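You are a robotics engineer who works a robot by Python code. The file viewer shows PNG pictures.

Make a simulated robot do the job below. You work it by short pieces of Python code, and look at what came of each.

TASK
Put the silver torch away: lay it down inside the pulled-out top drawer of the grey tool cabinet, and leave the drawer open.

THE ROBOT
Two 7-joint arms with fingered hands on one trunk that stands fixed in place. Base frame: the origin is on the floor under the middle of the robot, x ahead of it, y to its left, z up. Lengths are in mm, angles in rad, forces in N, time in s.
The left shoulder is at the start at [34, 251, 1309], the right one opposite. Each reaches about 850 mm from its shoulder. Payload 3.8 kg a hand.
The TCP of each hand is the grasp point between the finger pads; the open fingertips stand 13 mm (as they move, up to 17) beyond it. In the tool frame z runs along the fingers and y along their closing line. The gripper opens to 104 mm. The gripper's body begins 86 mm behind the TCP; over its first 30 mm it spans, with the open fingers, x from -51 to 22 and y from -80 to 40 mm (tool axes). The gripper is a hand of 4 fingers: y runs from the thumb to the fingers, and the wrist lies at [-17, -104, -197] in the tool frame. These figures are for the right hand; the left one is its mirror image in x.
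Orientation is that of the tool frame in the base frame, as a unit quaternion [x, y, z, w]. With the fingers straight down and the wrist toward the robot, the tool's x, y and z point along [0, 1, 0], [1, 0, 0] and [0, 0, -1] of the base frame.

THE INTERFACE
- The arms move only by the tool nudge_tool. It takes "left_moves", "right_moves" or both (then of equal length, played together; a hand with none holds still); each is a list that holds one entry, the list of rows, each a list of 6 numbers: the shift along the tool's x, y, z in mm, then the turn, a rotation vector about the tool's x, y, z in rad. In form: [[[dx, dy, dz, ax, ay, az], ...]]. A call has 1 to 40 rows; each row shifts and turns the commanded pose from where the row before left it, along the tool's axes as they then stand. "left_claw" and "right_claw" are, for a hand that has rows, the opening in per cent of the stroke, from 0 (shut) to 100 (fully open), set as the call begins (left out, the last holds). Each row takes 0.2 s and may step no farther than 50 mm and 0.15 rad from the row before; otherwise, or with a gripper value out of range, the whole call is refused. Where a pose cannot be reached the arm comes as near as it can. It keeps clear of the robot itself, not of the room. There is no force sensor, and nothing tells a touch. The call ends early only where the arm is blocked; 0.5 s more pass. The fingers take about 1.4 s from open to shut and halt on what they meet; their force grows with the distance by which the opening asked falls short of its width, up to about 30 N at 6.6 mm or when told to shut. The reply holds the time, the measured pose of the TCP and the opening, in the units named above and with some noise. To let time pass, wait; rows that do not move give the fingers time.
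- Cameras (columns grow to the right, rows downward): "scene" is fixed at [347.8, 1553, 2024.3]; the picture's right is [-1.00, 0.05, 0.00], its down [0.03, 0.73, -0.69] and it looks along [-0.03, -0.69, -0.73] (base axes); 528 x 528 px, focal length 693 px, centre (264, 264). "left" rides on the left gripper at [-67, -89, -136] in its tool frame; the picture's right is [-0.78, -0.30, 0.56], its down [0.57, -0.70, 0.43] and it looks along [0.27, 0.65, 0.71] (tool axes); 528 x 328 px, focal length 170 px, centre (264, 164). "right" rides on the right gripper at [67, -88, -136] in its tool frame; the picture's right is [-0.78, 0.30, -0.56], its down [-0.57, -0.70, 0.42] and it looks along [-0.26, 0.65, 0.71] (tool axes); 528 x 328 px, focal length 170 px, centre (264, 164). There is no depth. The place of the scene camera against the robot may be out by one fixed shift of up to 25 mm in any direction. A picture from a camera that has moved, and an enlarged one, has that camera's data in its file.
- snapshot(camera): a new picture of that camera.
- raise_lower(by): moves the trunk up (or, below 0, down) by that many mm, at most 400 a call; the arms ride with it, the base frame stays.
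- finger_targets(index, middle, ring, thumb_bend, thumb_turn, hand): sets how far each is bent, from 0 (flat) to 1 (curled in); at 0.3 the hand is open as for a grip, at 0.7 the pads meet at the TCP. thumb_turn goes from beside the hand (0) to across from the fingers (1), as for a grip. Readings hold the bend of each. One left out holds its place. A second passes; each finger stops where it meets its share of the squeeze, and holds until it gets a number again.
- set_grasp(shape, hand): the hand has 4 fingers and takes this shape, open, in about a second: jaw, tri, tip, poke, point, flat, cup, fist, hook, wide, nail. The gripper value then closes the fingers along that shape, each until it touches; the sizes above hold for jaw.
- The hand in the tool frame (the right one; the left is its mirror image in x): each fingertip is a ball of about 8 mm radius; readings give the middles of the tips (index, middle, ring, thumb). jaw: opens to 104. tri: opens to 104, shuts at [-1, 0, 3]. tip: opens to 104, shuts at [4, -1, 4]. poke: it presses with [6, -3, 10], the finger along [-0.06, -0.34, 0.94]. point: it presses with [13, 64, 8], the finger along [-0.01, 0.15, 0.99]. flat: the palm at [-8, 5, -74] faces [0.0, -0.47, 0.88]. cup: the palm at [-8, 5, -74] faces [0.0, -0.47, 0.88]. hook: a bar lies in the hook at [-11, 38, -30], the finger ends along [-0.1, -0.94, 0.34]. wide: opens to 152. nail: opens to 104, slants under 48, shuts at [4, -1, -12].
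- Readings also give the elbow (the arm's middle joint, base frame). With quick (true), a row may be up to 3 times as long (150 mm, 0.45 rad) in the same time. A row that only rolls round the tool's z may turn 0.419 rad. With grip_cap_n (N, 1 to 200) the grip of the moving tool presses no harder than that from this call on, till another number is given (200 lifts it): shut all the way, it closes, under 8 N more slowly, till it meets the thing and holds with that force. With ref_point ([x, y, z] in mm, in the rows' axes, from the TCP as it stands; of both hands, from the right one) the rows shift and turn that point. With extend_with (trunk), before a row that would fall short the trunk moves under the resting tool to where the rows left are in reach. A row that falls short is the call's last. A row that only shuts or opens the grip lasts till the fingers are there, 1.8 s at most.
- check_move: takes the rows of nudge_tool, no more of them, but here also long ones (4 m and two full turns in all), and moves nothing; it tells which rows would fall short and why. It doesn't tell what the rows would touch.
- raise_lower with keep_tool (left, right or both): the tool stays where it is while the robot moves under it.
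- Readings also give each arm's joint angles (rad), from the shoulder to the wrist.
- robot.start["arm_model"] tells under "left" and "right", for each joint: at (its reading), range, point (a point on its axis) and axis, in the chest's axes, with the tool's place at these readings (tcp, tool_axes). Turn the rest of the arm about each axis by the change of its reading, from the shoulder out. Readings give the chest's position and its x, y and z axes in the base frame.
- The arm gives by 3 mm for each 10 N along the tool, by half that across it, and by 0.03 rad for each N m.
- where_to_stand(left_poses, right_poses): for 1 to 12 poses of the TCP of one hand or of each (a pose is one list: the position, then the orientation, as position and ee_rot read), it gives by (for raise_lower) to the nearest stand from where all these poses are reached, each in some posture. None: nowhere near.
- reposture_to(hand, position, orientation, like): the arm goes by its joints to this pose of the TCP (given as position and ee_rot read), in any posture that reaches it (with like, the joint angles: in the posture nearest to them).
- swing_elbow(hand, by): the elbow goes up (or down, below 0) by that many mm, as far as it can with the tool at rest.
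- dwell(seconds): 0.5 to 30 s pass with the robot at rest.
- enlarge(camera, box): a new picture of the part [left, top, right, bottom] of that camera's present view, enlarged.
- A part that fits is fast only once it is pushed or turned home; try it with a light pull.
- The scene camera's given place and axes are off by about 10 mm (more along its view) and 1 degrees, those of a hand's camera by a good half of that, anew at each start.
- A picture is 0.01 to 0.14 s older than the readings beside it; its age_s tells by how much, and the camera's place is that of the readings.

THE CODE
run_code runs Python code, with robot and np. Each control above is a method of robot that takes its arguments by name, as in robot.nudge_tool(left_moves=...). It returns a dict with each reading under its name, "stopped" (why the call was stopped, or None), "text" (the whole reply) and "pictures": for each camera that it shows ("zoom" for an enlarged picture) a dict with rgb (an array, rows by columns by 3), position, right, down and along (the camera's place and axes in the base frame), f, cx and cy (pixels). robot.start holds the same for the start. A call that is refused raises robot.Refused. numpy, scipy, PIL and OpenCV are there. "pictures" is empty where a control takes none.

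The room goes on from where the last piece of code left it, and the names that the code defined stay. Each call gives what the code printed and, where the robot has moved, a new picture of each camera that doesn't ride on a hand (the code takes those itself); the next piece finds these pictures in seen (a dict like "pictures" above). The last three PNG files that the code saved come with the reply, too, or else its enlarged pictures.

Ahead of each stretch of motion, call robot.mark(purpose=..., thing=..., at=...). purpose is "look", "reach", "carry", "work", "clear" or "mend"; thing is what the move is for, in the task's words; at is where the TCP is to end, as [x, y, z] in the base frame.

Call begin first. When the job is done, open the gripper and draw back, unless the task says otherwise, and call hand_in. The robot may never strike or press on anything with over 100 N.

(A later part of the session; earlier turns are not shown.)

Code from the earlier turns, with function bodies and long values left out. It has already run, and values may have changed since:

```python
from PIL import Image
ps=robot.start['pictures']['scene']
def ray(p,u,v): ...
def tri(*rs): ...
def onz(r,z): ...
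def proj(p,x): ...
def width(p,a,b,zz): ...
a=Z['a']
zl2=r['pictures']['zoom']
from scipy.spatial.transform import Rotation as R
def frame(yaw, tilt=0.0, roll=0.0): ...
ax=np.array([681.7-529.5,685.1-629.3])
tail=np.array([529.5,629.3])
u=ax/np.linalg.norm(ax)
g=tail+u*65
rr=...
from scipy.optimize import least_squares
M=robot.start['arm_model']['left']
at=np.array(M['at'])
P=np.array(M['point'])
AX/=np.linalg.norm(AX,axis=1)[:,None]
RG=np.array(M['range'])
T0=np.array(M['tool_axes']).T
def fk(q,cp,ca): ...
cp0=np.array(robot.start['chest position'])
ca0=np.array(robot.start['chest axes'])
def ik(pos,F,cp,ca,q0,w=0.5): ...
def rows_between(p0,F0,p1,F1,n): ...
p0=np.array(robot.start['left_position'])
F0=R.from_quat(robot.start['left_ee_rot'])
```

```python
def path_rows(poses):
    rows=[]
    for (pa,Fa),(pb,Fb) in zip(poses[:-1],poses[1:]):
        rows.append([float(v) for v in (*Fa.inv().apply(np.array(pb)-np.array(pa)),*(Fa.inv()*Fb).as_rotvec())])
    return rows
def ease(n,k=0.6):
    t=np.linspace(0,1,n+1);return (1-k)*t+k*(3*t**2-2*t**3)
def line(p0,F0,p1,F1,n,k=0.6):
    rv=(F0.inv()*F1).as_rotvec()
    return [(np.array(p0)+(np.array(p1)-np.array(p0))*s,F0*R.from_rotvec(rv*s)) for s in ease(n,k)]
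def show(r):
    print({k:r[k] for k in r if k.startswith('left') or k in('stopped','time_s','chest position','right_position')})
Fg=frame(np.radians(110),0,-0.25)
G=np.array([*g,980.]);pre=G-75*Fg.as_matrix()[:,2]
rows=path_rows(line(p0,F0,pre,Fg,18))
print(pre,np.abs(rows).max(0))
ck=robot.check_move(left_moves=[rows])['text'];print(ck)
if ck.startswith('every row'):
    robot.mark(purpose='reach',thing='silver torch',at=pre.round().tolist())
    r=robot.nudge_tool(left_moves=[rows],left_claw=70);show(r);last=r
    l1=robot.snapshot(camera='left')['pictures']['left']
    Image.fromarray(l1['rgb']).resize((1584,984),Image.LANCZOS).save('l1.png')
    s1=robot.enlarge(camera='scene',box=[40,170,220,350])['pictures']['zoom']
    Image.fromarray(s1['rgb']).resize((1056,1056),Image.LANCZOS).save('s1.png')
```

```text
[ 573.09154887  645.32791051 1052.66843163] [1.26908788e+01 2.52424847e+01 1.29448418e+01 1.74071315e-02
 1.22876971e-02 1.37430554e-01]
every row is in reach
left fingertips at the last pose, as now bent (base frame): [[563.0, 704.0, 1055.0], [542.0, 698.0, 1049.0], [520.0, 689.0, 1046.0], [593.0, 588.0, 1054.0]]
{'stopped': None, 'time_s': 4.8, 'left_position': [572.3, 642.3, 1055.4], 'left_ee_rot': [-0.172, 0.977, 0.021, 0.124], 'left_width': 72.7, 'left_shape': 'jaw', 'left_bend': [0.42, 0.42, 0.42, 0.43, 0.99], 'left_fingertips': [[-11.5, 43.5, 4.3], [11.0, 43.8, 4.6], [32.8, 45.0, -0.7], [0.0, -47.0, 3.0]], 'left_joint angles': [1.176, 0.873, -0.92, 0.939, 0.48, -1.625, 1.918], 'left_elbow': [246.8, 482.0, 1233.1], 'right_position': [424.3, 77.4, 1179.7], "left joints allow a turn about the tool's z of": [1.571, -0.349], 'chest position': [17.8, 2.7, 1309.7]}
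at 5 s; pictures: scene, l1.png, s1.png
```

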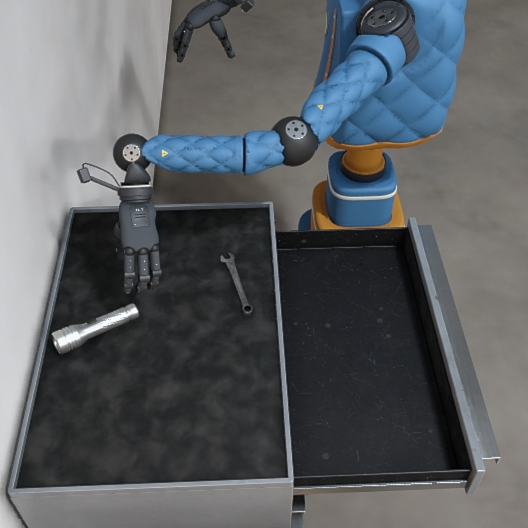

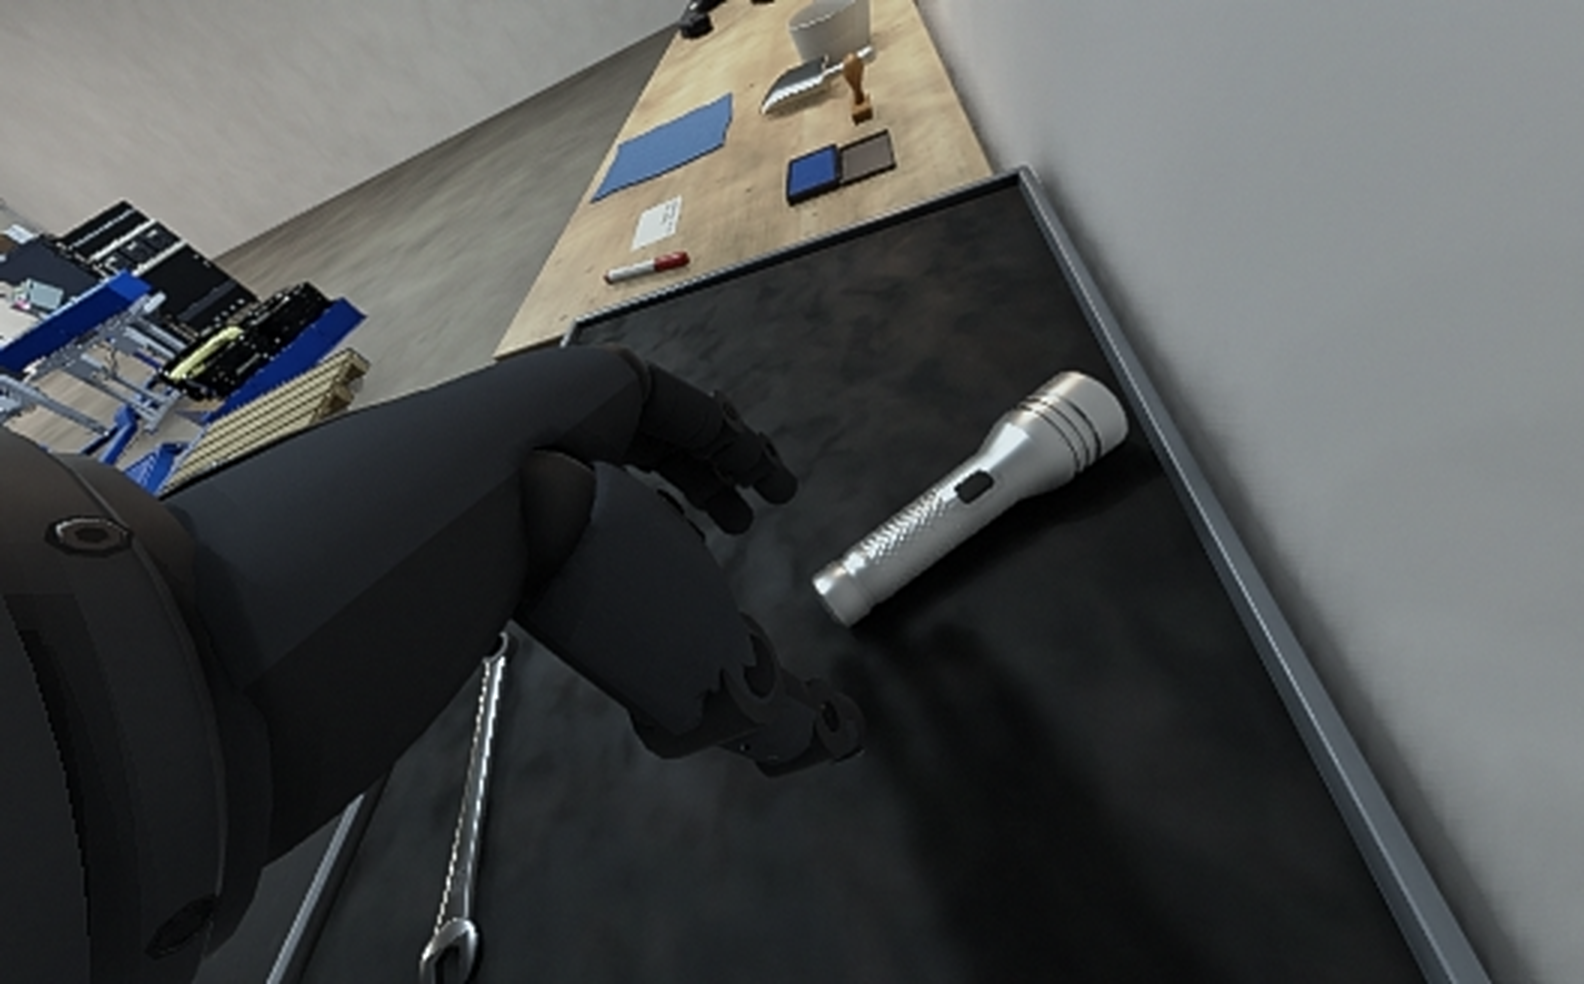

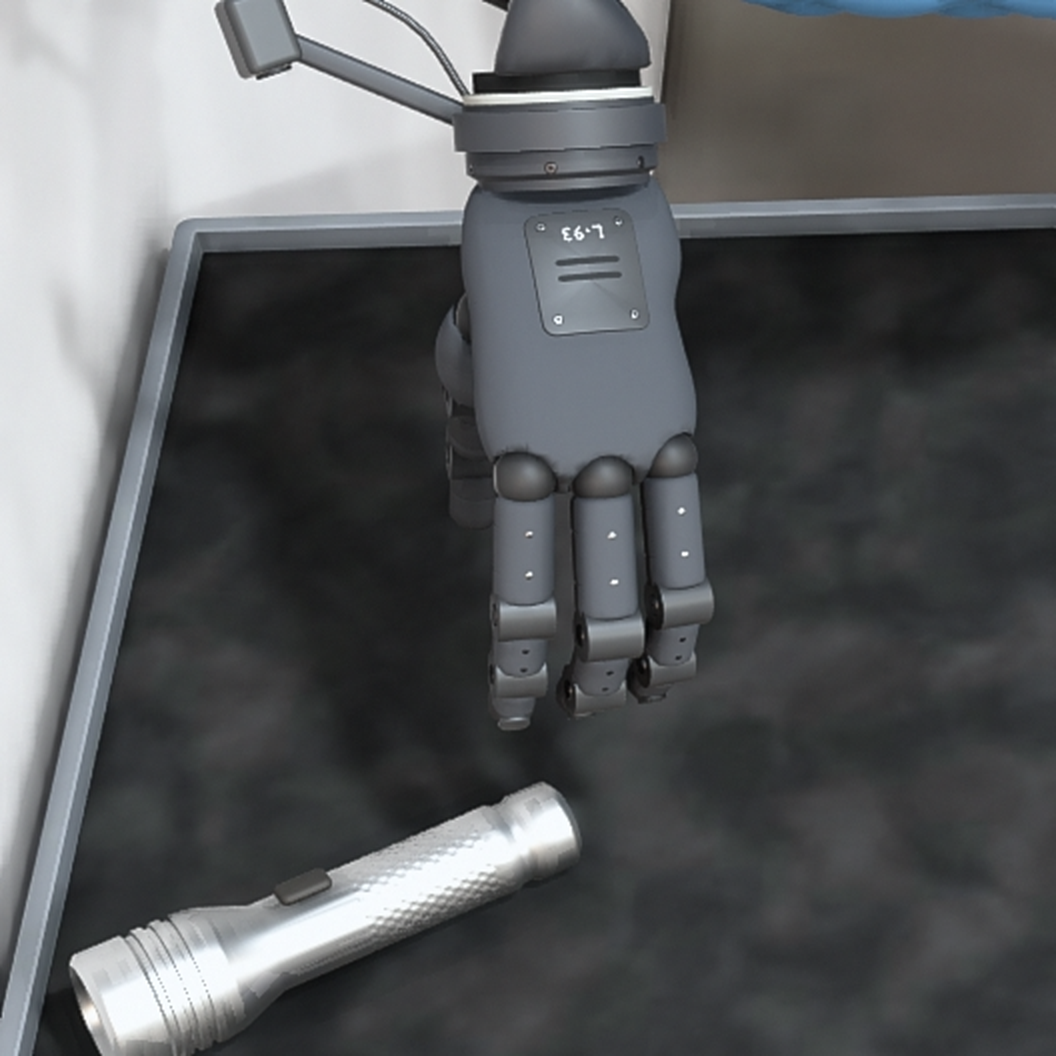

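```python
s2=robot.enlarge(camera='scene',box=[40,275,150,385])['pictures']['zoom']
Image.fromarray(s2['rgb']).resize((1056,1056),Image.LANCZOS).save('s2.png')
r=robot.enlarge(camera='left',box=[250,110,400,220]);l2=r['pictures']['zoom'];print(r.get('time_s'),r['text'][:300])
Image.fromarray(l2['rgb']).resize((1584,984),Image.LANCZOS).save('l2.png')
print({k:v for k,v in l2.items() if k!='rgb'})
s3=robot.snapshot(camera='scene')['pictures']['scene']
d=np.abs(s3['rgb'].astype(int)-seen['scene']['rgb'].astype(int)).mean(2)
print(d[290:370,40:150].max(),d[290:370,40:150].mean(),d[380:460,40:150].max(),d[380:460,40:150].mean())
```

```text
None 2.98 times; it has an f, cx and cy of its own
{'position': array([ 631. ,  570.9, 1205.3]), 'right': array([ 0.9388,  0.025 , -0.3436]), 'down': array([-0.1804, -0.814 , -0.5521]), 'along': array([-0.2935,  0.5803, -0.7597]), 'f': 508.2, 'cx': 82.1, 'cy': 161.0, 'age_s': 0.094}
3.6666666666666665 0.7943181818181818 3.6666666666666665 0.7941287878787878
at 5 s; pictures: s2.png, l2.png
```

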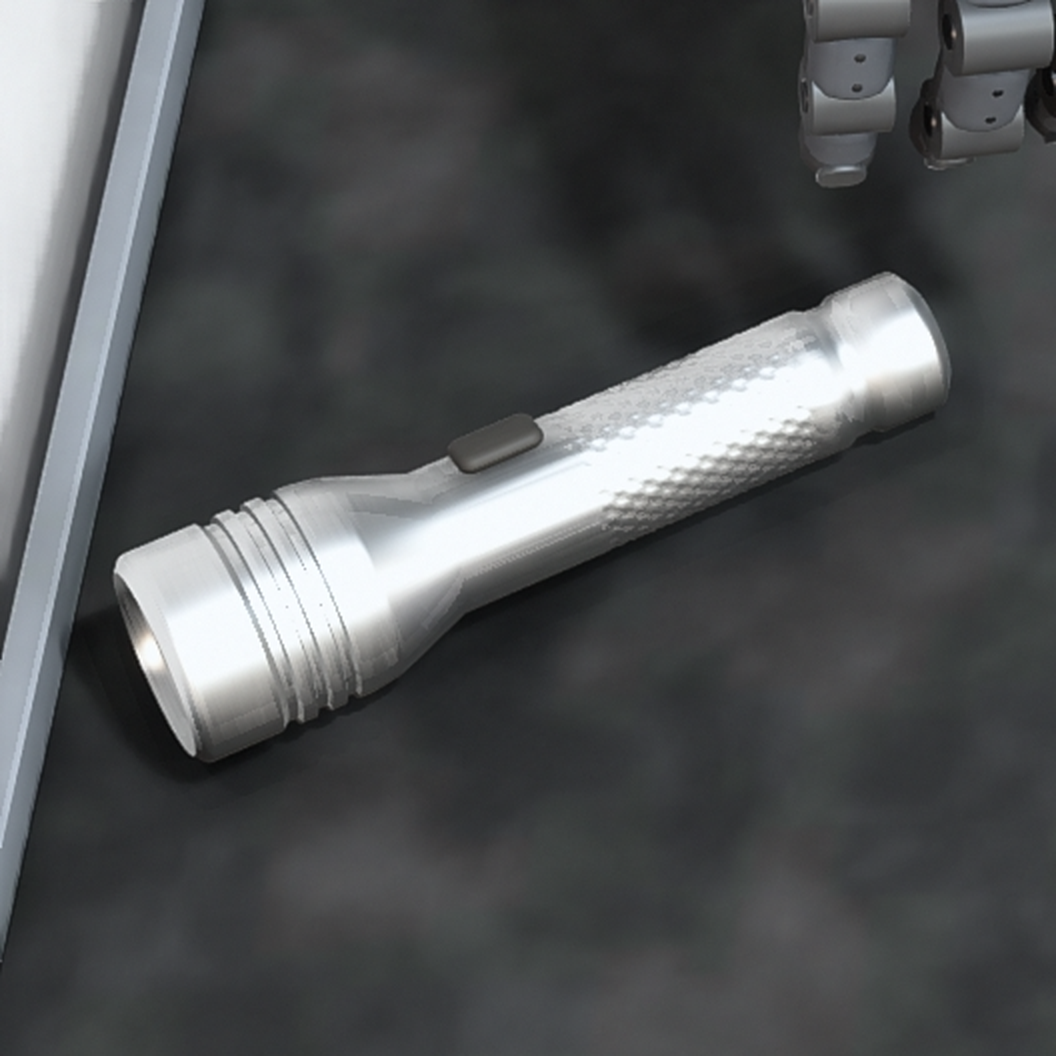

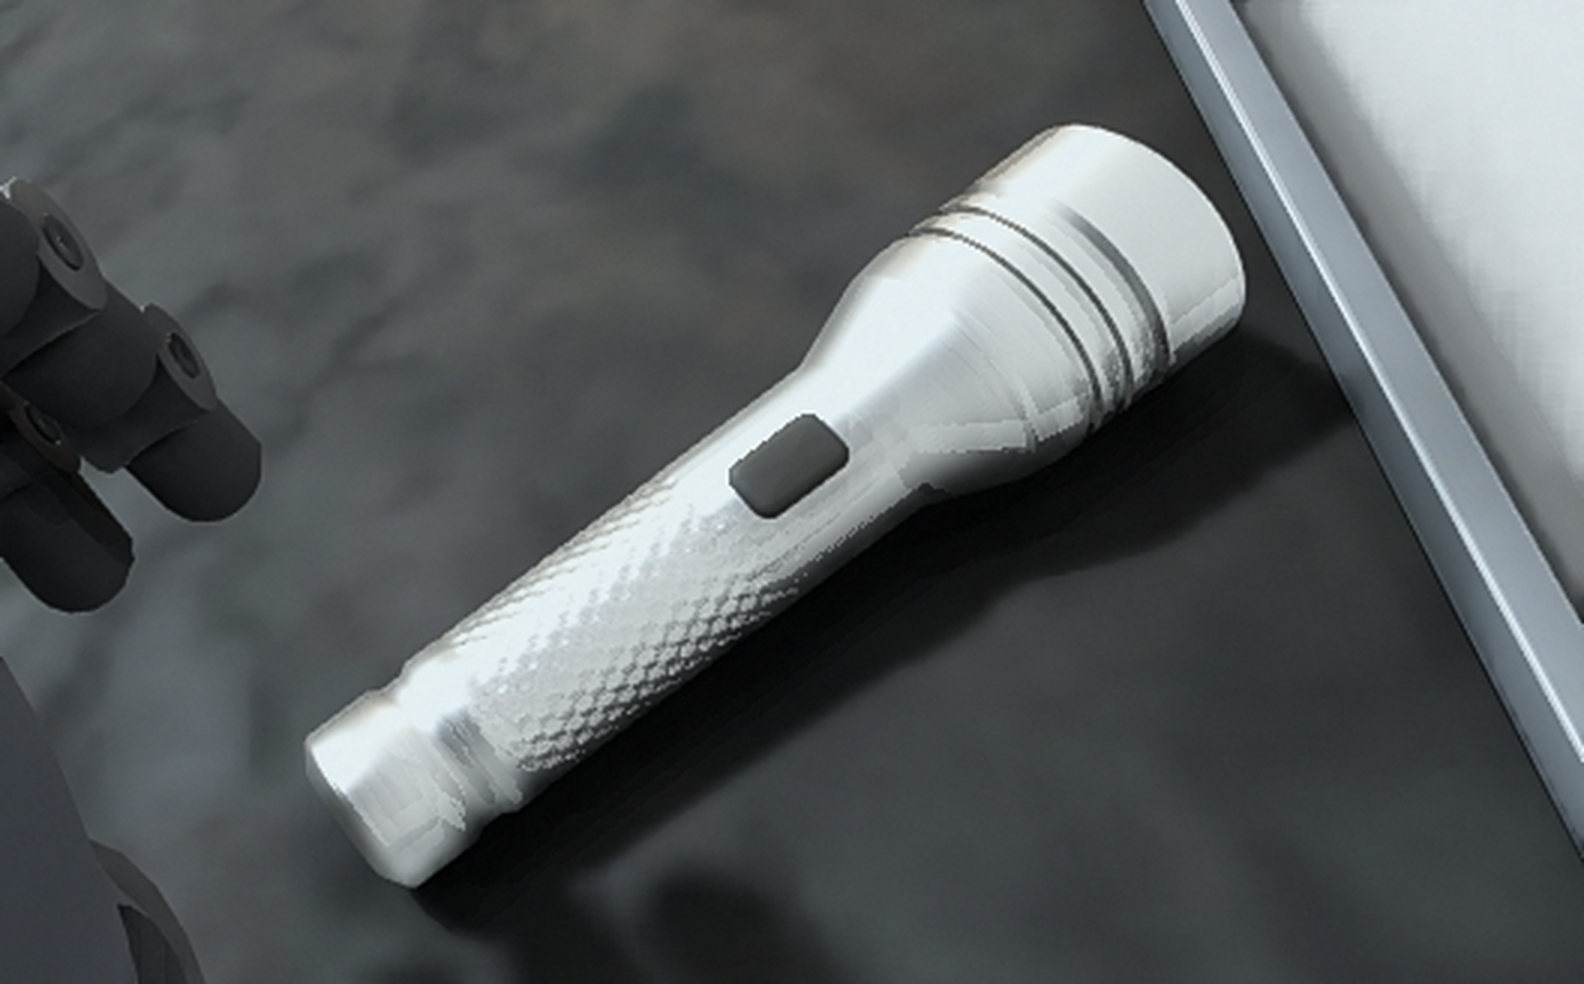

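```python
sw=tri(ray(s2,495/2,441/2),ray(l2,789/3,465/3));print('switch',sw)
tl=tri(ray(s2,918/2,338/2),ray(l2,358/3,815/3));print('tail',tl)
hd=tri(ray(s2,160/2,660/2),ray(l2,1150/3,220/3));print('head',hd)
print('far back corner',tri(ray(ps,17/2,987/2),ray(l1,1028/3,166/3)))
print('wrench ring',tri(ray(ps,495/2,620/2),ray(l1,498/3,640/3)))
print('wrench jaw',tri(ray(ps,454/2,512/2),ray(l1,452/3,962/3),ray(zl2,172/3,120/3)))
# scene check with fingertips
Fm=R.from_quat(last['left_ee_rot']);pm=np.array(last['left_position'])
for t in last['left_fingertips']:
    w=pm+Fm.apply(t);print(w.round(1),(proj(s2,w)*2).round(),(proj(l2,w)*3).round(),(proj(l1,w)*3).round())
def rad(p,a,b,X):
    o,d=ray(p,*a);o,e=ray(p,*b);return np.linalg.norm(d-e)/2*np.linalg.norm(X-o)
mid=(tl[0]*0.65+hd[0]*0.35)
print('body r',rad(s2,(660/2,366/2),(712/2,508/2),mid),rad(l2,(600/3,517/3),(690/3,672/3),mid))
v=hd[0]-tl[0];print(np.linalg.norm(v),np.degrees(np.arctan2(v[1],v[0])),np.degrees(np.arcsin(v[2]/np.linalg.norm(v))))
for zz in (970,975,980,985):
    print(zz,onz(ray(l2,358/3,815/3),zz),onz(ray(l2,1150/3,220/3),zz),onz(ray(s2,918/2,338/2),zz),onz(ray(s2,160/2,660/2),zz))
```

```text
switch (array([639.2, 714.8, 994.1]), [2.2, 2.2])
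tail (array([561.5, 674.6, 972.3]), [1.6, 1.6])
head (array([701.9, 757.3, 984.1]), [3.8, 3.8])
far back corner (array([ 736.3, 1039.8,  965.5]), [2.4, 2.4])
wrench ring (array([340.4, 679.5, 968.1]), [0.3, 0.3])
wrench jaw (array([381.6, 528.4, 966.9]), [1.9, 0.5, 1.6])
[ 568.9  687.4 1054. ] [809. 124.] [221. 482.] [783. 492.]
[ 548.4  680.2 1048.1] [923. 113.] [ 93. 576.] [741. 523.]
[ 526.9  673.7 1047.8] [1036.   86.] [-52. 643.] [692. 546.]
[ 589.   598.4 1052.6] [ 752. -196.] [ 392. 1218.] [841. 738.]
body r 15.196231389360035 14.760829867677998
163.3728557625164 30.499418206033948 4.1419329870189445
970 [562.4 676.2 970. ] [710.7 770.3 970. ] [560.5 672.  970. ] [702.7 747.5 970. ]
975 [563.8 673.9 975. ] [709. 766. 975.] [559.5 676.2 975. ] [701.  751.3 975. ]
980 [565.3 671.7 980. ] [707.3 761.8 980. ] [558.5 680.3 980. ] [699.3 755.1 980. ]
985 [566.7 669.4 985. ] [705.6 757.6 985. ] [557.5 684.5 985. ] [697.6 758.9 985. ]
at 5 s; pictures: none, as the robot has not moved
```

```python
tail=np.array([561.5,675.]);u=np.array([np.cos(np.radians(30.5)),np.sin(np.radians(30.5))])
g=tail+u*60;print(g)
qn=np.array(last['left_joint angles'])
for yaw in (120.5,):
 for tilt in (0,-0.1,-0.2):
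  for roll in (-0.2,-0.3,-0.4,-0.5,-0.6):
    F=frame(np.radians(yaw),tilt,roll)
    w=np.array([*g,979])+F.apply([17,-104,-197])
    ck=robot.check_move(left_moves=[rows_between(pm,Fm,[*g,979],F,5)])['text']
    print(tilt,roll,w.round(),np.linalg.norm(w-[35,251,1309]).round(),np.linalg.norm((w-[35,251,1309])[:2]).round(),robot.where_to_stand(left_poses=[[*g,979,*F.as_quat()]])['by'],ck.split('\n')[0][:330])
```

```text
[613.19774963 705.45230178]
0 -0.2 [ 618.  588. 1169.] 688.0 673.0 None left hand would fall short: row 3, 4, 5 (row 3: the arm is stretched; short by 23.0 mm and 0.035 rad; the last pose is in reach with the trunk moved by -300.0 mm; with extend_with the robot looks for a place from which the rows are in reach)
0 -0.3 [ 602.  578. 1162.] 671.0 654.0 None left hand would fall short: row 3, 4, 5 (row 3: the arm is stretched; short by 14.0 mm and 0.017 rad; the last pose is in reach with the trunk moved by -200.0 mm; with extend_with the robot looks for a place from which the rows are in reach)
0 -0.4 [ 586.  569. 1154.] 655.0 636.0 -300.0 left hand would fall short: row 4, 5 (row 4: the arm is stretched; short by 22.0 mm and 0.052 rad; the last pose is in reach with the trunk moved by -100.0 mm; with extend_with the robot looks for a place from which the rows are in reach)
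0 -0.5 [ 572.  560. 1144.] 641.0 620.0 -300.0 left hand would fall short: row 4, 5 (row 4: the arm is stretched; short by 8.0 mm and 0.017 rad; the last pose is in reach with the trunk moved by -50.0 mm; with extend_with the robot looks for a place from which the rows are in reach)
0 -0.6 [ 558.  552. 1132.] 629.0 604.0 -300.0 left hand would fall short: row 5 (row 5: the arm is stretched; short by 10.0 mm and 0.035 rad; the last pose is in reach with the trunk moved by -150.0 mm; with extend_with the robot looks for a place from which the rows are in reach)
-0.1 -0.2 [ 627.  572. 1157.] 690.0 673.0 None left hand would fall short: row 3, 4, 5 (row 3: the arm is stretched; short by 23.0 mm and 0.052 rad; the last pose is in reach with the trunk moved by -300.0 mm; with extend_with the robot looks for a place from which the rows are in reach)
-0.1 -0.3 [ 611.  563. 1151.] 674.0 655.0 None left hand would fall short: row 3, 4, 5 (row 3: the arm is stretched; short by 15.0 mm and 0.035 rad; the last pose is in reach with the trunk moved by -200.0 mm; with extend_with the robot looks for a place from which the rows are in reach)
-0.1 -0.4 [ 595.  554. 1143.] 658.0 637.0 -300.0 left hand would fall short: row 3, 4, 5 (row 3: the arm is stretched; short by 4.0 mm and 0.0 rad; the last pose is in reach with the trunk moved by -100.0 mm; with extend_with the robot looks for a place from which the rows are in reach)
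-0.1 -0.5 [ 580.  547. 1133.] 644.0 620.0 -300.0 left hand would fall short: row 4, 5 (row 4: the arm is stretched; short by 10.0 mm and 0.035 rad; the last pose is in reach with the trunk moved by -100.0 mm; with extend_with the robot looks for a place from which the rows are in reach)
-0.1 -0.6 [ 566.  540. 1121.] 633.0 604.0 -300.0 left hand would fall short: row 5 (row 5: the arm is stretched; short by 15.0 mm and 0.052 rad; the last pose is in reach with the trunk moved by -150.0 mm; with extend_with the robot looks for a place from which the rows are in reach)
-0.2 -0.2 [ 636.  557. 1144.] 694.0 674.0 None left hand would fall short: row 3, 4, 5 (row 3: the arm is stretched; short by 24.0 mm and 0.052 rad; the last pose is in reach with the trunk moved by -250.0 mm; with extend_with the robot looks for a place from which the rows are in reach)
-0.2 -0.3 [ 619.  548. 1138.] 678.0 656.0 -400.0 left hand would fall short: row 3, 4, 5 (row 3: the arm is stretched; short by 17.0 mm and 0.035 rad; the last pose is in reach with the trunk moved by -200.0 mm; with extend_with the robot looks for a place from which the rows are in reach)
-0.2 -0.4 [ 603.  541. 1130.] 662.0 638.0 -400.0 left hand would fall short: row 3, 4, 5 (row 3: the arm is stretched; short by 5.0 mm and 0.017 rad; the last pose is in reach with the trunk moved by -150.0 mm; with extend_with the robot looks for a place from which the rows are in reach)
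-0.2 -0.5 [ 587.  534. 1120.] 649.0 621.0 -400.0 left hand would fall short: row 4, 5 (row 4: the arm is stretched; short by 14.0 mm and 0.052 rad; the last pose is in reach with the trunk moved by -100.0 mm; with extend_with the robot looks for a place from which the rows are in reach)
-0.2 -0.6 [ 572.  528. 1108.] 637.0 605.0 -400.0 left hand would fall short: row 5 (row 5: the arm is stretched; short by 20.0 mm and 0.07 rad; the last pose is in reach with the trunk moved by -50.0 mm; with extend_with the robot looks for a place from which the rows are in reach)
at 5 s; pictures: scene
```

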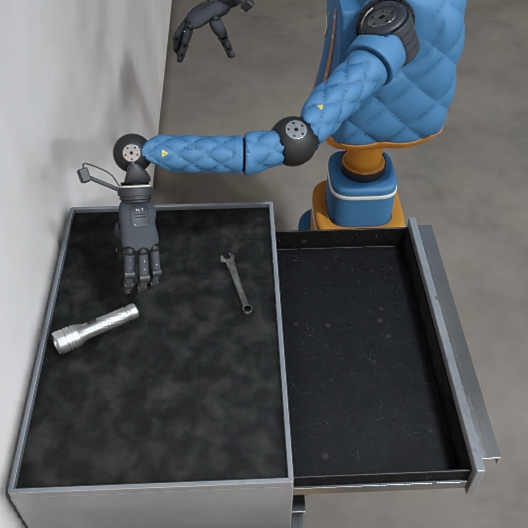

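```python
robot.mark(purpose='reach',thing='silver torch',at=[613,705,980])
r=robot.raise_lower(by=-230,keep_tool='left');show(r);last=r;print(r['chest axes'],r['right_elbow'])
pm=np.array(r['left_position']);Fm=R.from_quat(r['left_ee_rot'])
Fg=frame(np.radians(120.5),0,-0.3);G=np.array([*g,980.])
pre=G-45*Fg.as_matrix()[:,2]
print(robot.check_move(left_moves=[rows_between(pm,Fm,pre,Fg,4)+rows_between(pre,Fg,G,Fg,3)])['text'])
l3=robot.snapshot(camera='left')['pictures']['left']
Image.fromarray(l3['rgb']).resize((1584,984),Image.LANCZOS).save('l3.png')
s4=robot.enlarge(camera='scene',box=[40,275,150,385])['pictures']['zoom']
Image.fromarray(s4['rgb']).resize((1056,1056),Image.LANCZOS).save('s4.png')
```

```text
{'stopped': None, 'time_s': 9.0, 'left_position': [571.0, 643.6, 1054.1], 'left_ee_rot': [-0.172, 0.977, 0.021, 0.124], 'left_width': 72.7, 'left_shape': 'jaw', 'left_bend': [0.42, 0.42, 0.42, 0.43, 0.99], 'left_fingertips': [[-11.5, 43.5, 4.3], [11.0, 43.8, 4.6], [32.8, 45.0, -0.7], [0.0, -47.0, 3.0]], 'left_joint angles': [1.864, 1.038, -1.124, 1.161, 0.618, -2.023, 1.723], 'left_elbow': [275.8, 513.6, 1106.8], 'right_position': [424.4, 77.7, 951.8], 'chest position': [77.4, 2.2, 1077.4]}
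[[0.9805, -0.0003, -0.1966], [0.0, 1.0, -0.0018], [0.1966, 0.0018, 0.9805]] [396.3, -226.8, 1186.6]
every row is in reach
left fingertips at the last pose, as now bent (base frame): [[602.0, 749.0, 981.0], [584.0, 739.0, 974.0], [564.0, 728.0, 972.0], [639.0, 666.0, 978.0]]
at 9 s; pictures: scene, l3.png, s4.png
```

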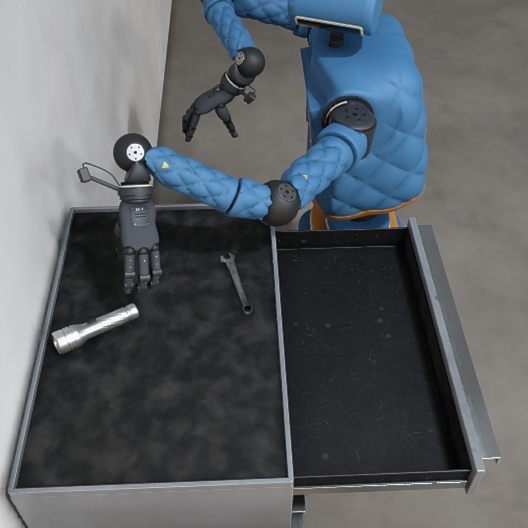

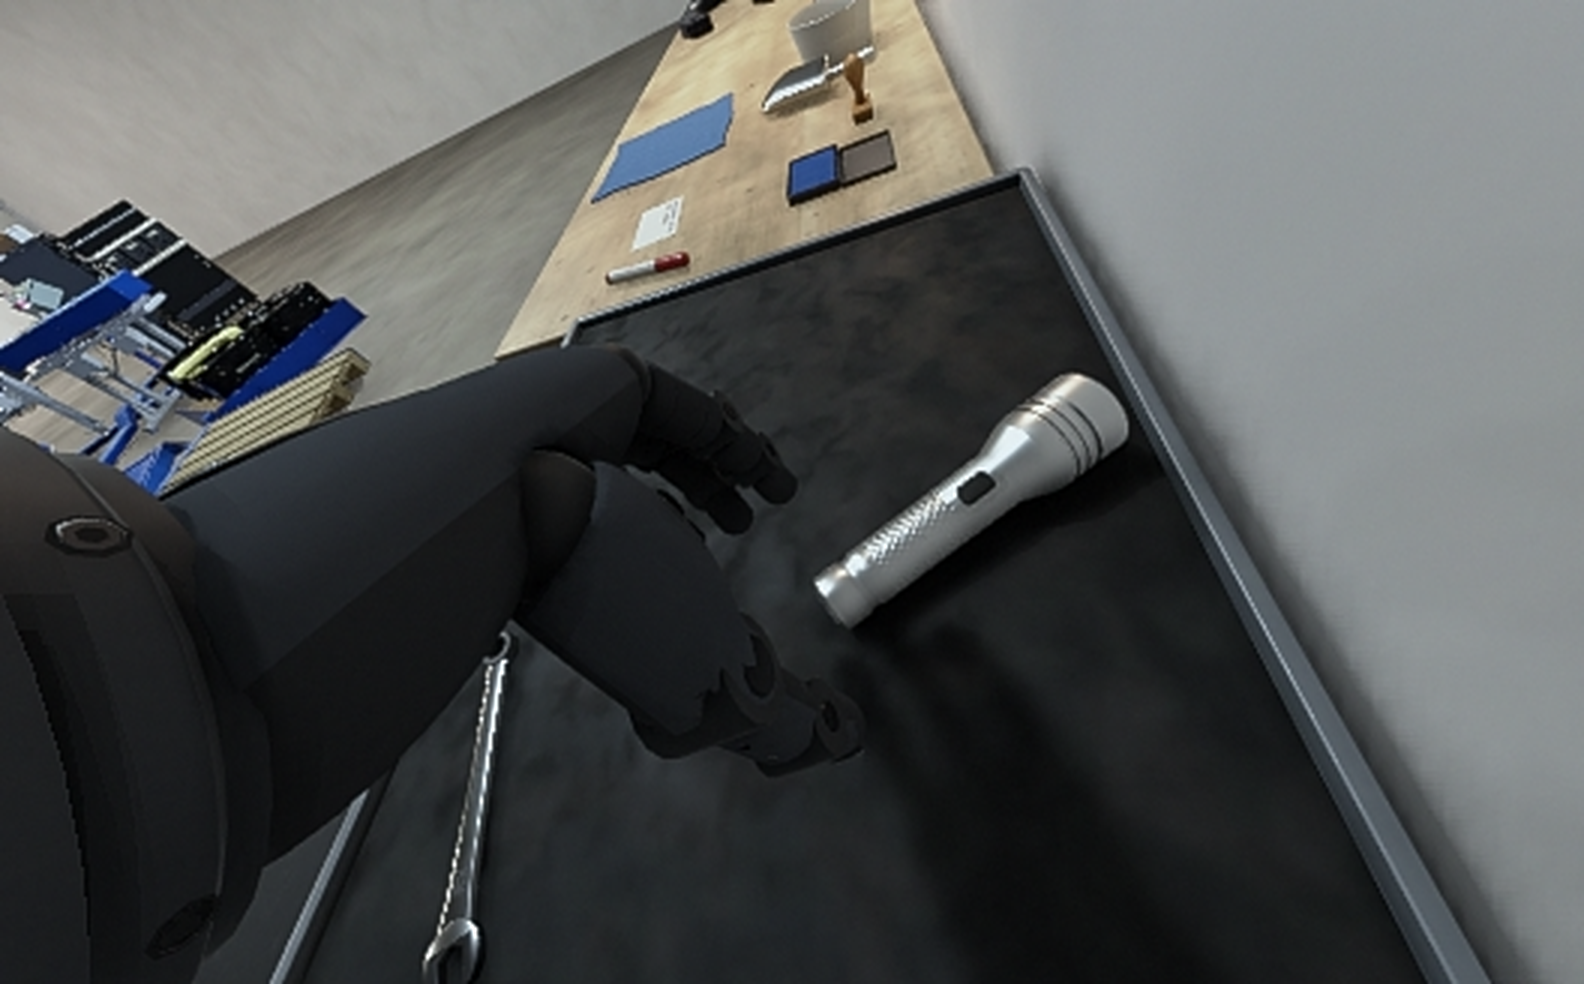

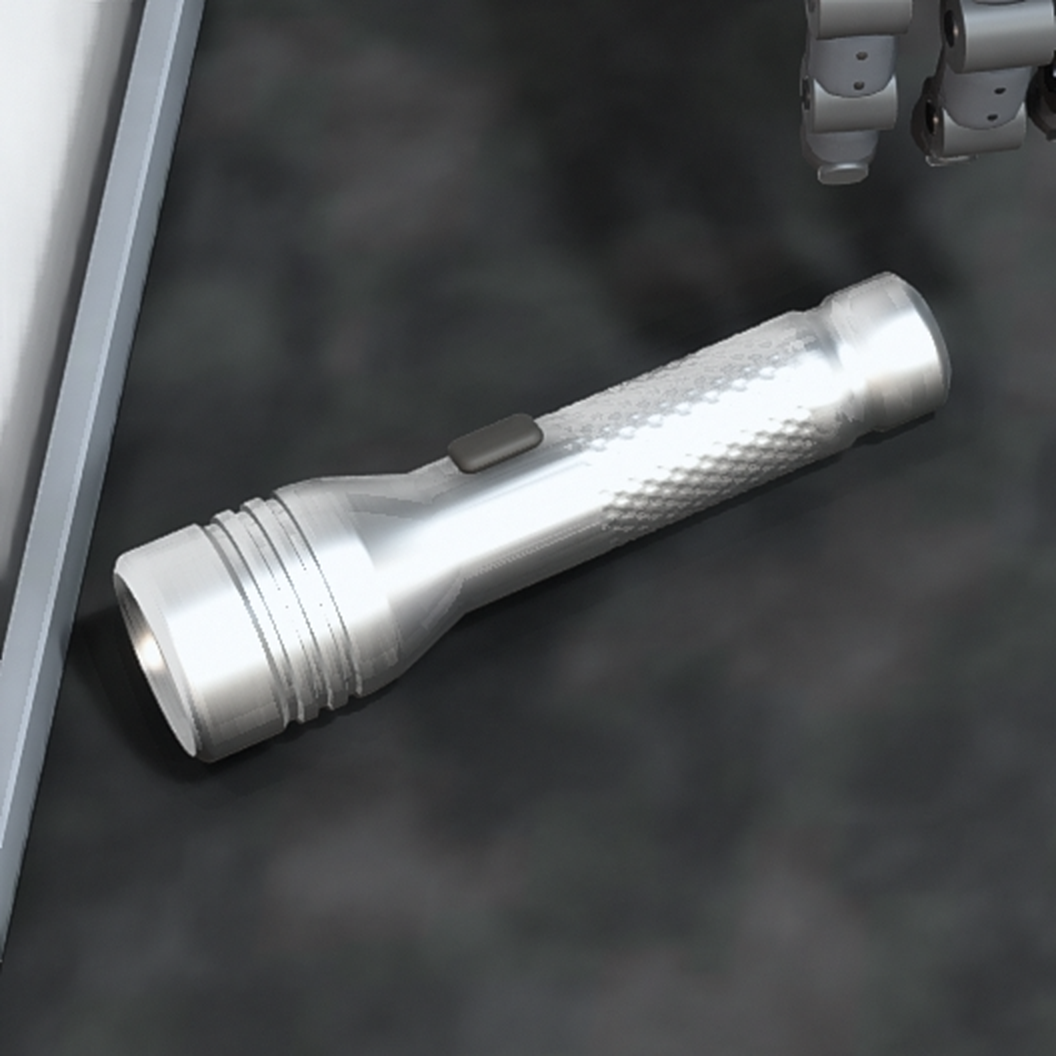

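```python
def bez(ctrl,F0,F1,n,k=0.6,turn=(0,1)):
    ctrl=[np.array(c,float) for c in ctrl];rv=(F0.inv()*F1).as_rotvec();out=[]
    for s in ease(n,k):
        c=list(ctrl)
        while len(c)>1:c=[a_*(1-s)+b_*s for a_,b_ in zip(c[:-1],c[1:])]
        t=np.clip((s-turn[0])/(turn[1]-turn[0]),0,1)
        out.append((c[0],F0*R.from_rotvec(rv*t)))
    return out
pm=np.array([571.8,643.0,1054.7])
G=np.array([*g,981.]);zt=Fg.as_matrix()[:,2]
poses=bez([pm,G-70*zt,G-50*zt,G],Fm,Fg,9,turn=(0,0.6))
for p_,F_ in poses:
    tips=p_+F_.apply(last['left_fingertips'])
    rel=tips[:,:2]-tail
    print(p_.round(),'side',(rel@np.array([-u[1],u[0]])).round(),'z',tips[:,2].round())
rows=path_rows(poses)
ck=robot.check_move(left_moves=[rows])['text'];print(ck)
if ck.startswith('every row'):
    robot.mark(purpose='reach',thing='silver torch',at=G.round().tolist())
    r=robot.nudge_tool(left_moves=[rows]);show(r);last=r
    l4=robot.enlarge(camera='left',box=[200,130,360,270])['pictures']['zoom']
    im=np.clip(255*(l4['rgb']/255.)**0.6,0,255).astype(np.uint8)
    Image.fromarray(im).resize((1584,984),Image.LANCZOS).save('l4.png')
    s5=robot.enlarge(camera='scene',box=[40,265,150,375])['pictures']['zoom']
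    Image.fromarray(s5['rgb']).resize((1056,1056),Image.LANCZOS).save('s5.png')
```

```text
[ 572.  643. 1055.] side [  8.  12.  17. -79.] z [1053. 1047. 1047. 1052.]
[ 576.  653. 1053.] side [ 14.  18.  23. -73.] z [1052. 1046. 1045. 1050.]
[ 582.  665. 1050.] side [ 22.  26.  30. -66.] z [1049. 1043. 1042. 1047.]
[ 588.  677. 1045.] side [ 30.  33.  36. -59.] z [1044. 1038. 1037. 1042.]
[ 594.  687. 1038.] side [ 37.  38.  40. -53.] z [1037. 1030. 1029. 1035.]
[ 599.  694. 1028.] side [ 41.  41.  43. -50.] z [1027. 1020. 1019. 1025.]
[ 603.  699. 1016.] side [ 43.  43.  44. -48.] z [1015. 1008. 1007. 1013.]
[ 607.  702. 1002.] side [ 43.  44.  45. -47.] z [1002.  995.  993.  999.]
[611. 704. 990.] side [ 43.  44.  45. -47.] z [989. 982. 981. 987.]
[613. 705. 981.] side [ 43.  44.  45. -47.] z [980. 973. 972. 978.]
every row is in reach
left fingertips at the last pose, as now bent (base frame): [[601.0, 750.0, 981.0], [583.0, 739.0, 975.0], [564.0, 729.0, 972.0], [638.0, 667.0, 979.0]]
{'stopped': None, 'time_s': 11.7, 'left_position': [614.1, 706.3, 981.8], 'left_ee_rot': [-0.26, 0.954, 0.04, 0.144], 'left_width': 72.7, 'left_shape': 'jaw', 'left_bend': [0.42, 0.42, 0.42, 0.43, 0.99], 'left_fingertips': [[-11.5, 43.5, 4.3], [11.0, 43.8, 4.6], [32.8, 45.0, -0.7], [0.0, -47.0, 3.0]], 'left_joint angles': [1.801, 0.834, -1.131, 0.606, 0.485, -1.703, 1.777], 'left_elbow': [329.2, 473.6, 1098.4], 'right_position': [424.5, 78.4, 950.2], "left joints allow a turn about the tool's z of": [2.443, 0.0], 'chest position': [77.8, 2.3, 1077.3]}
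at 12 s; pictures: scene, l4.png, s5.png
```

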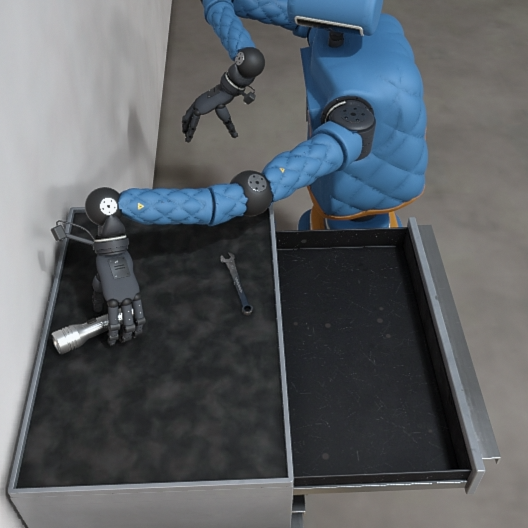

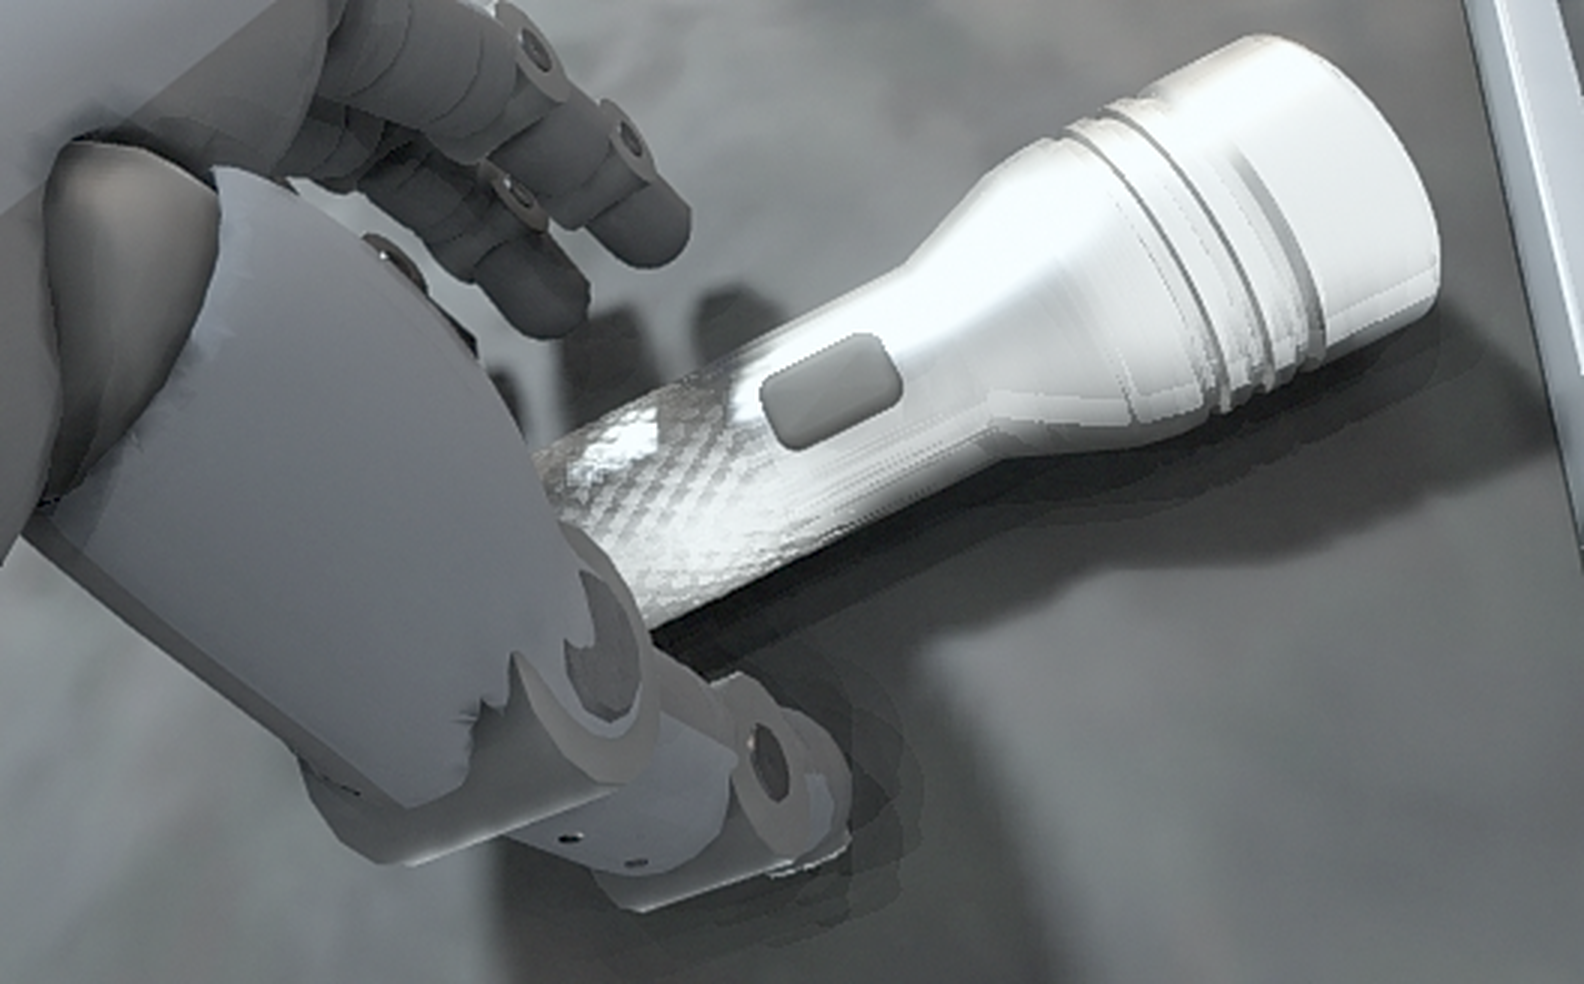

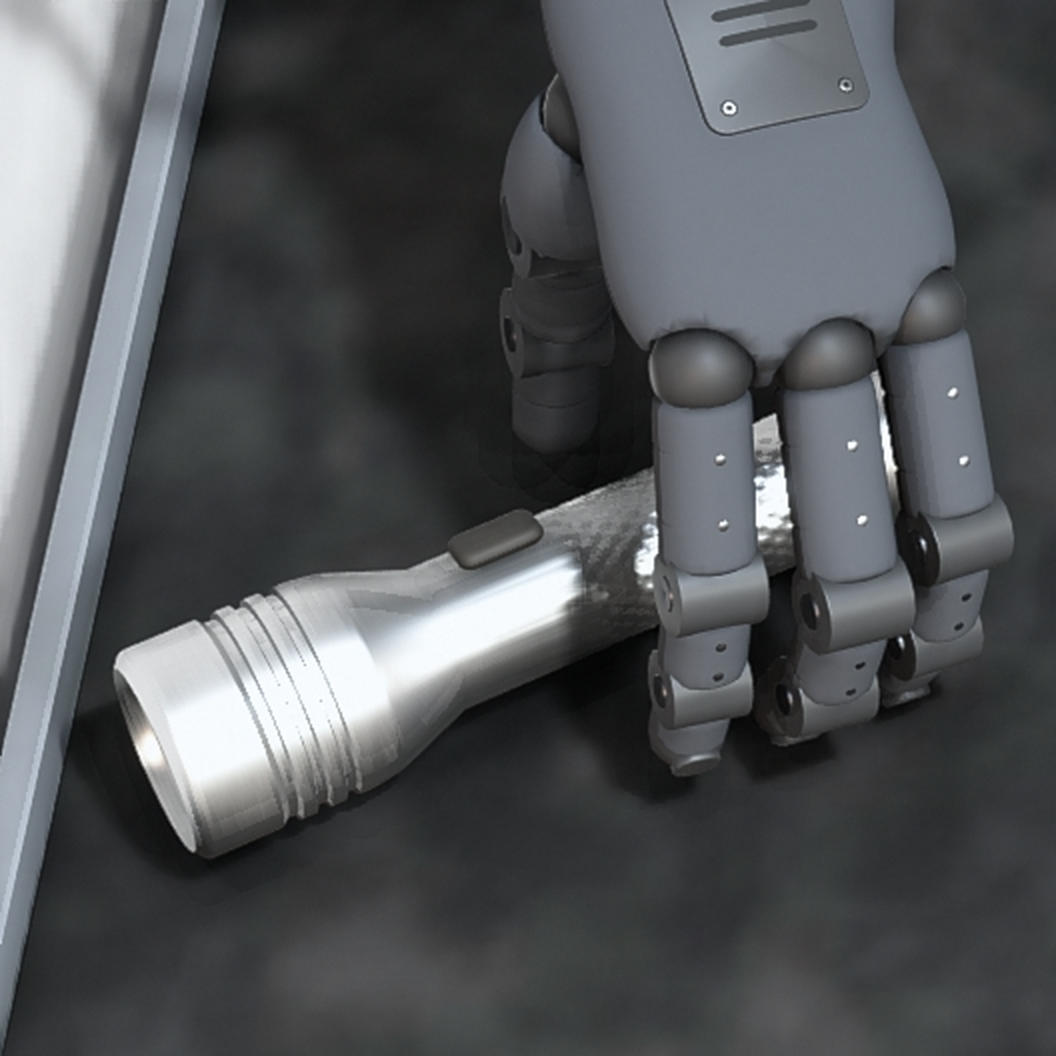

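```python
print('switch',tri(ray(l4,831/3,390/3),ray(l2,789/3,465/3)),tri(ray(l4,831/3,390/3),ray(s5,495/2,537/2)))
pm=np.array(last['left_position']);Fm=R.from_quat(last['left_ee_rot'])
for t in last['left_fingertips']:
    w=pm+Fm.apply(t);print(w.round(1),(proj(s5,w)*2).round(),(proj(l4,w)*3).round())
# barrel axis from silhouette tangent planes
def plane(p,a,b):
    o,d=ray(p,*a);o,e=ray(p,*b);n=np.cross(d,e);return o,n/np.linalg.norm(n)
pls=[plane(l4,(540/3,452/3),(900/3,268/3)),plane(l4,(655/3,628/3),(1000/3,458/3)),plane(l2,(440/3,642/3),(800/3,368/3)),plane(l2,(560/3,768/3),(925/3,503/3)),plane(s2,(560/2,410/2),(780/2,315/2)),plane(s2,(470/2,612/2),(840/2,450/2))]
def res(x,pls,fix=None):
    c=np.array([*(g+x[0]*np.array([-u[1],u[0]])),x[1]]);d=np.array([np.cos(x[2])*np.cos(x[3]),np.sin(x[2])*np.cos(x[3]),np.sin(x[3])])
    o=[]
    for oo,n in pls:
        for s in (-25,35):o.append(abs((c+s*d-oo)@n)-x[4])
    return o+[50*(x[3]-0.05)]
for sel in (pls,pls[:4],pls[:2]+pls[4:]):
    s=least_squares(res,[0,978,0.53,0.05,15],args=(sel,));print(s.x.round(3),np.abs(s.fun).max().round(1))
```

```text
switch (array([640.9, 712.1, 999.7]), [0.6, 0.6]) (array([638. , 715.3, 994.2]), [1.1, 1.1])
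[602.6 750.  981.2] [661. 713.] [662. 237.]
[584.  739.4 974.2] [768. 688.] [561. 312.]
[564.1 729.1 972.8] [874. 647.] [447. 365.]
[638.7 666.3 978.9] [529. 398.] [799. 818.]
[2.98000e-01 9.76109e+02 5.40000e-01 5.00000e-02 1.48640e+01] 0.9
[-1.11570e+01  9.96742e+02  5.38000e-01  5.10000e-02  1.32170e+01] 0.8
[6.14000e-01 9.76485e+02 5.43000e-01 5.10000e-02 1.49830e+01] 0.2
at 12 s; pictures: none, as the robot has not moved
```

```python
d=Fm.inv().apply([0,0,-2.5])+[0,-2,0]
robot.mark(purpose='reach',thing='silver torch',at=[614,704,979])
r=robot.nudge_tool(left_moves=[[[*map(float,d),0,0,0]]+[[0]*6]*5],left_claw=0);show(r);last=r
l5=robot.enlarge(camera='left',box=[200,130,360,270])['pictures']['zoom']
im=np.clip(255*(l5['rgb']/255.)**0.6,0,255).astype(np.uint8)
Image.fromarray(im).resize((1584,984),Image.LANCZOS).save('l5.png')
s6=robot.enlarge(camera='scene',box=[40,265,150,375])['pictures']['zoom']
Image.fromarray(s6['rgb']).resize((1056,1056),Image.LANCZOS).save('s6.png')
```

```text
{'stopped': None, 'time_s': 13.4, 'left_position': [615.9, 706.0, 978.9], 'left_ee_rot': [-0.259, 0.954, 0.04, 0.143], 'left_width': 32.6, 'left_shape': 'jaw', 'left_bend': [0.59, 0.6, 0.56, 0.56, 1.0], 'left_fingertips': [[-8.8, 22.7, 4.1], [11.2, 21.4, 3.9], [31.8, 26.4, -0.2], [-0.3, -25.9, 3.3]], 'left_joint angles': [1.796, 0.831, -1.131, 0.606, 0.485, -1.703, 1.78], 'left_elbow': [329.3, 471.8, 1094.3], 'right_position': [424.5, 78.4, 950.2], "left joints allow a turn about the tool's z of": [2.443, 0.0], 'chest position': [77.7, 2.2, 1077.4]}
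at 13 s; pictures: scene, l5.png, s6.png
```

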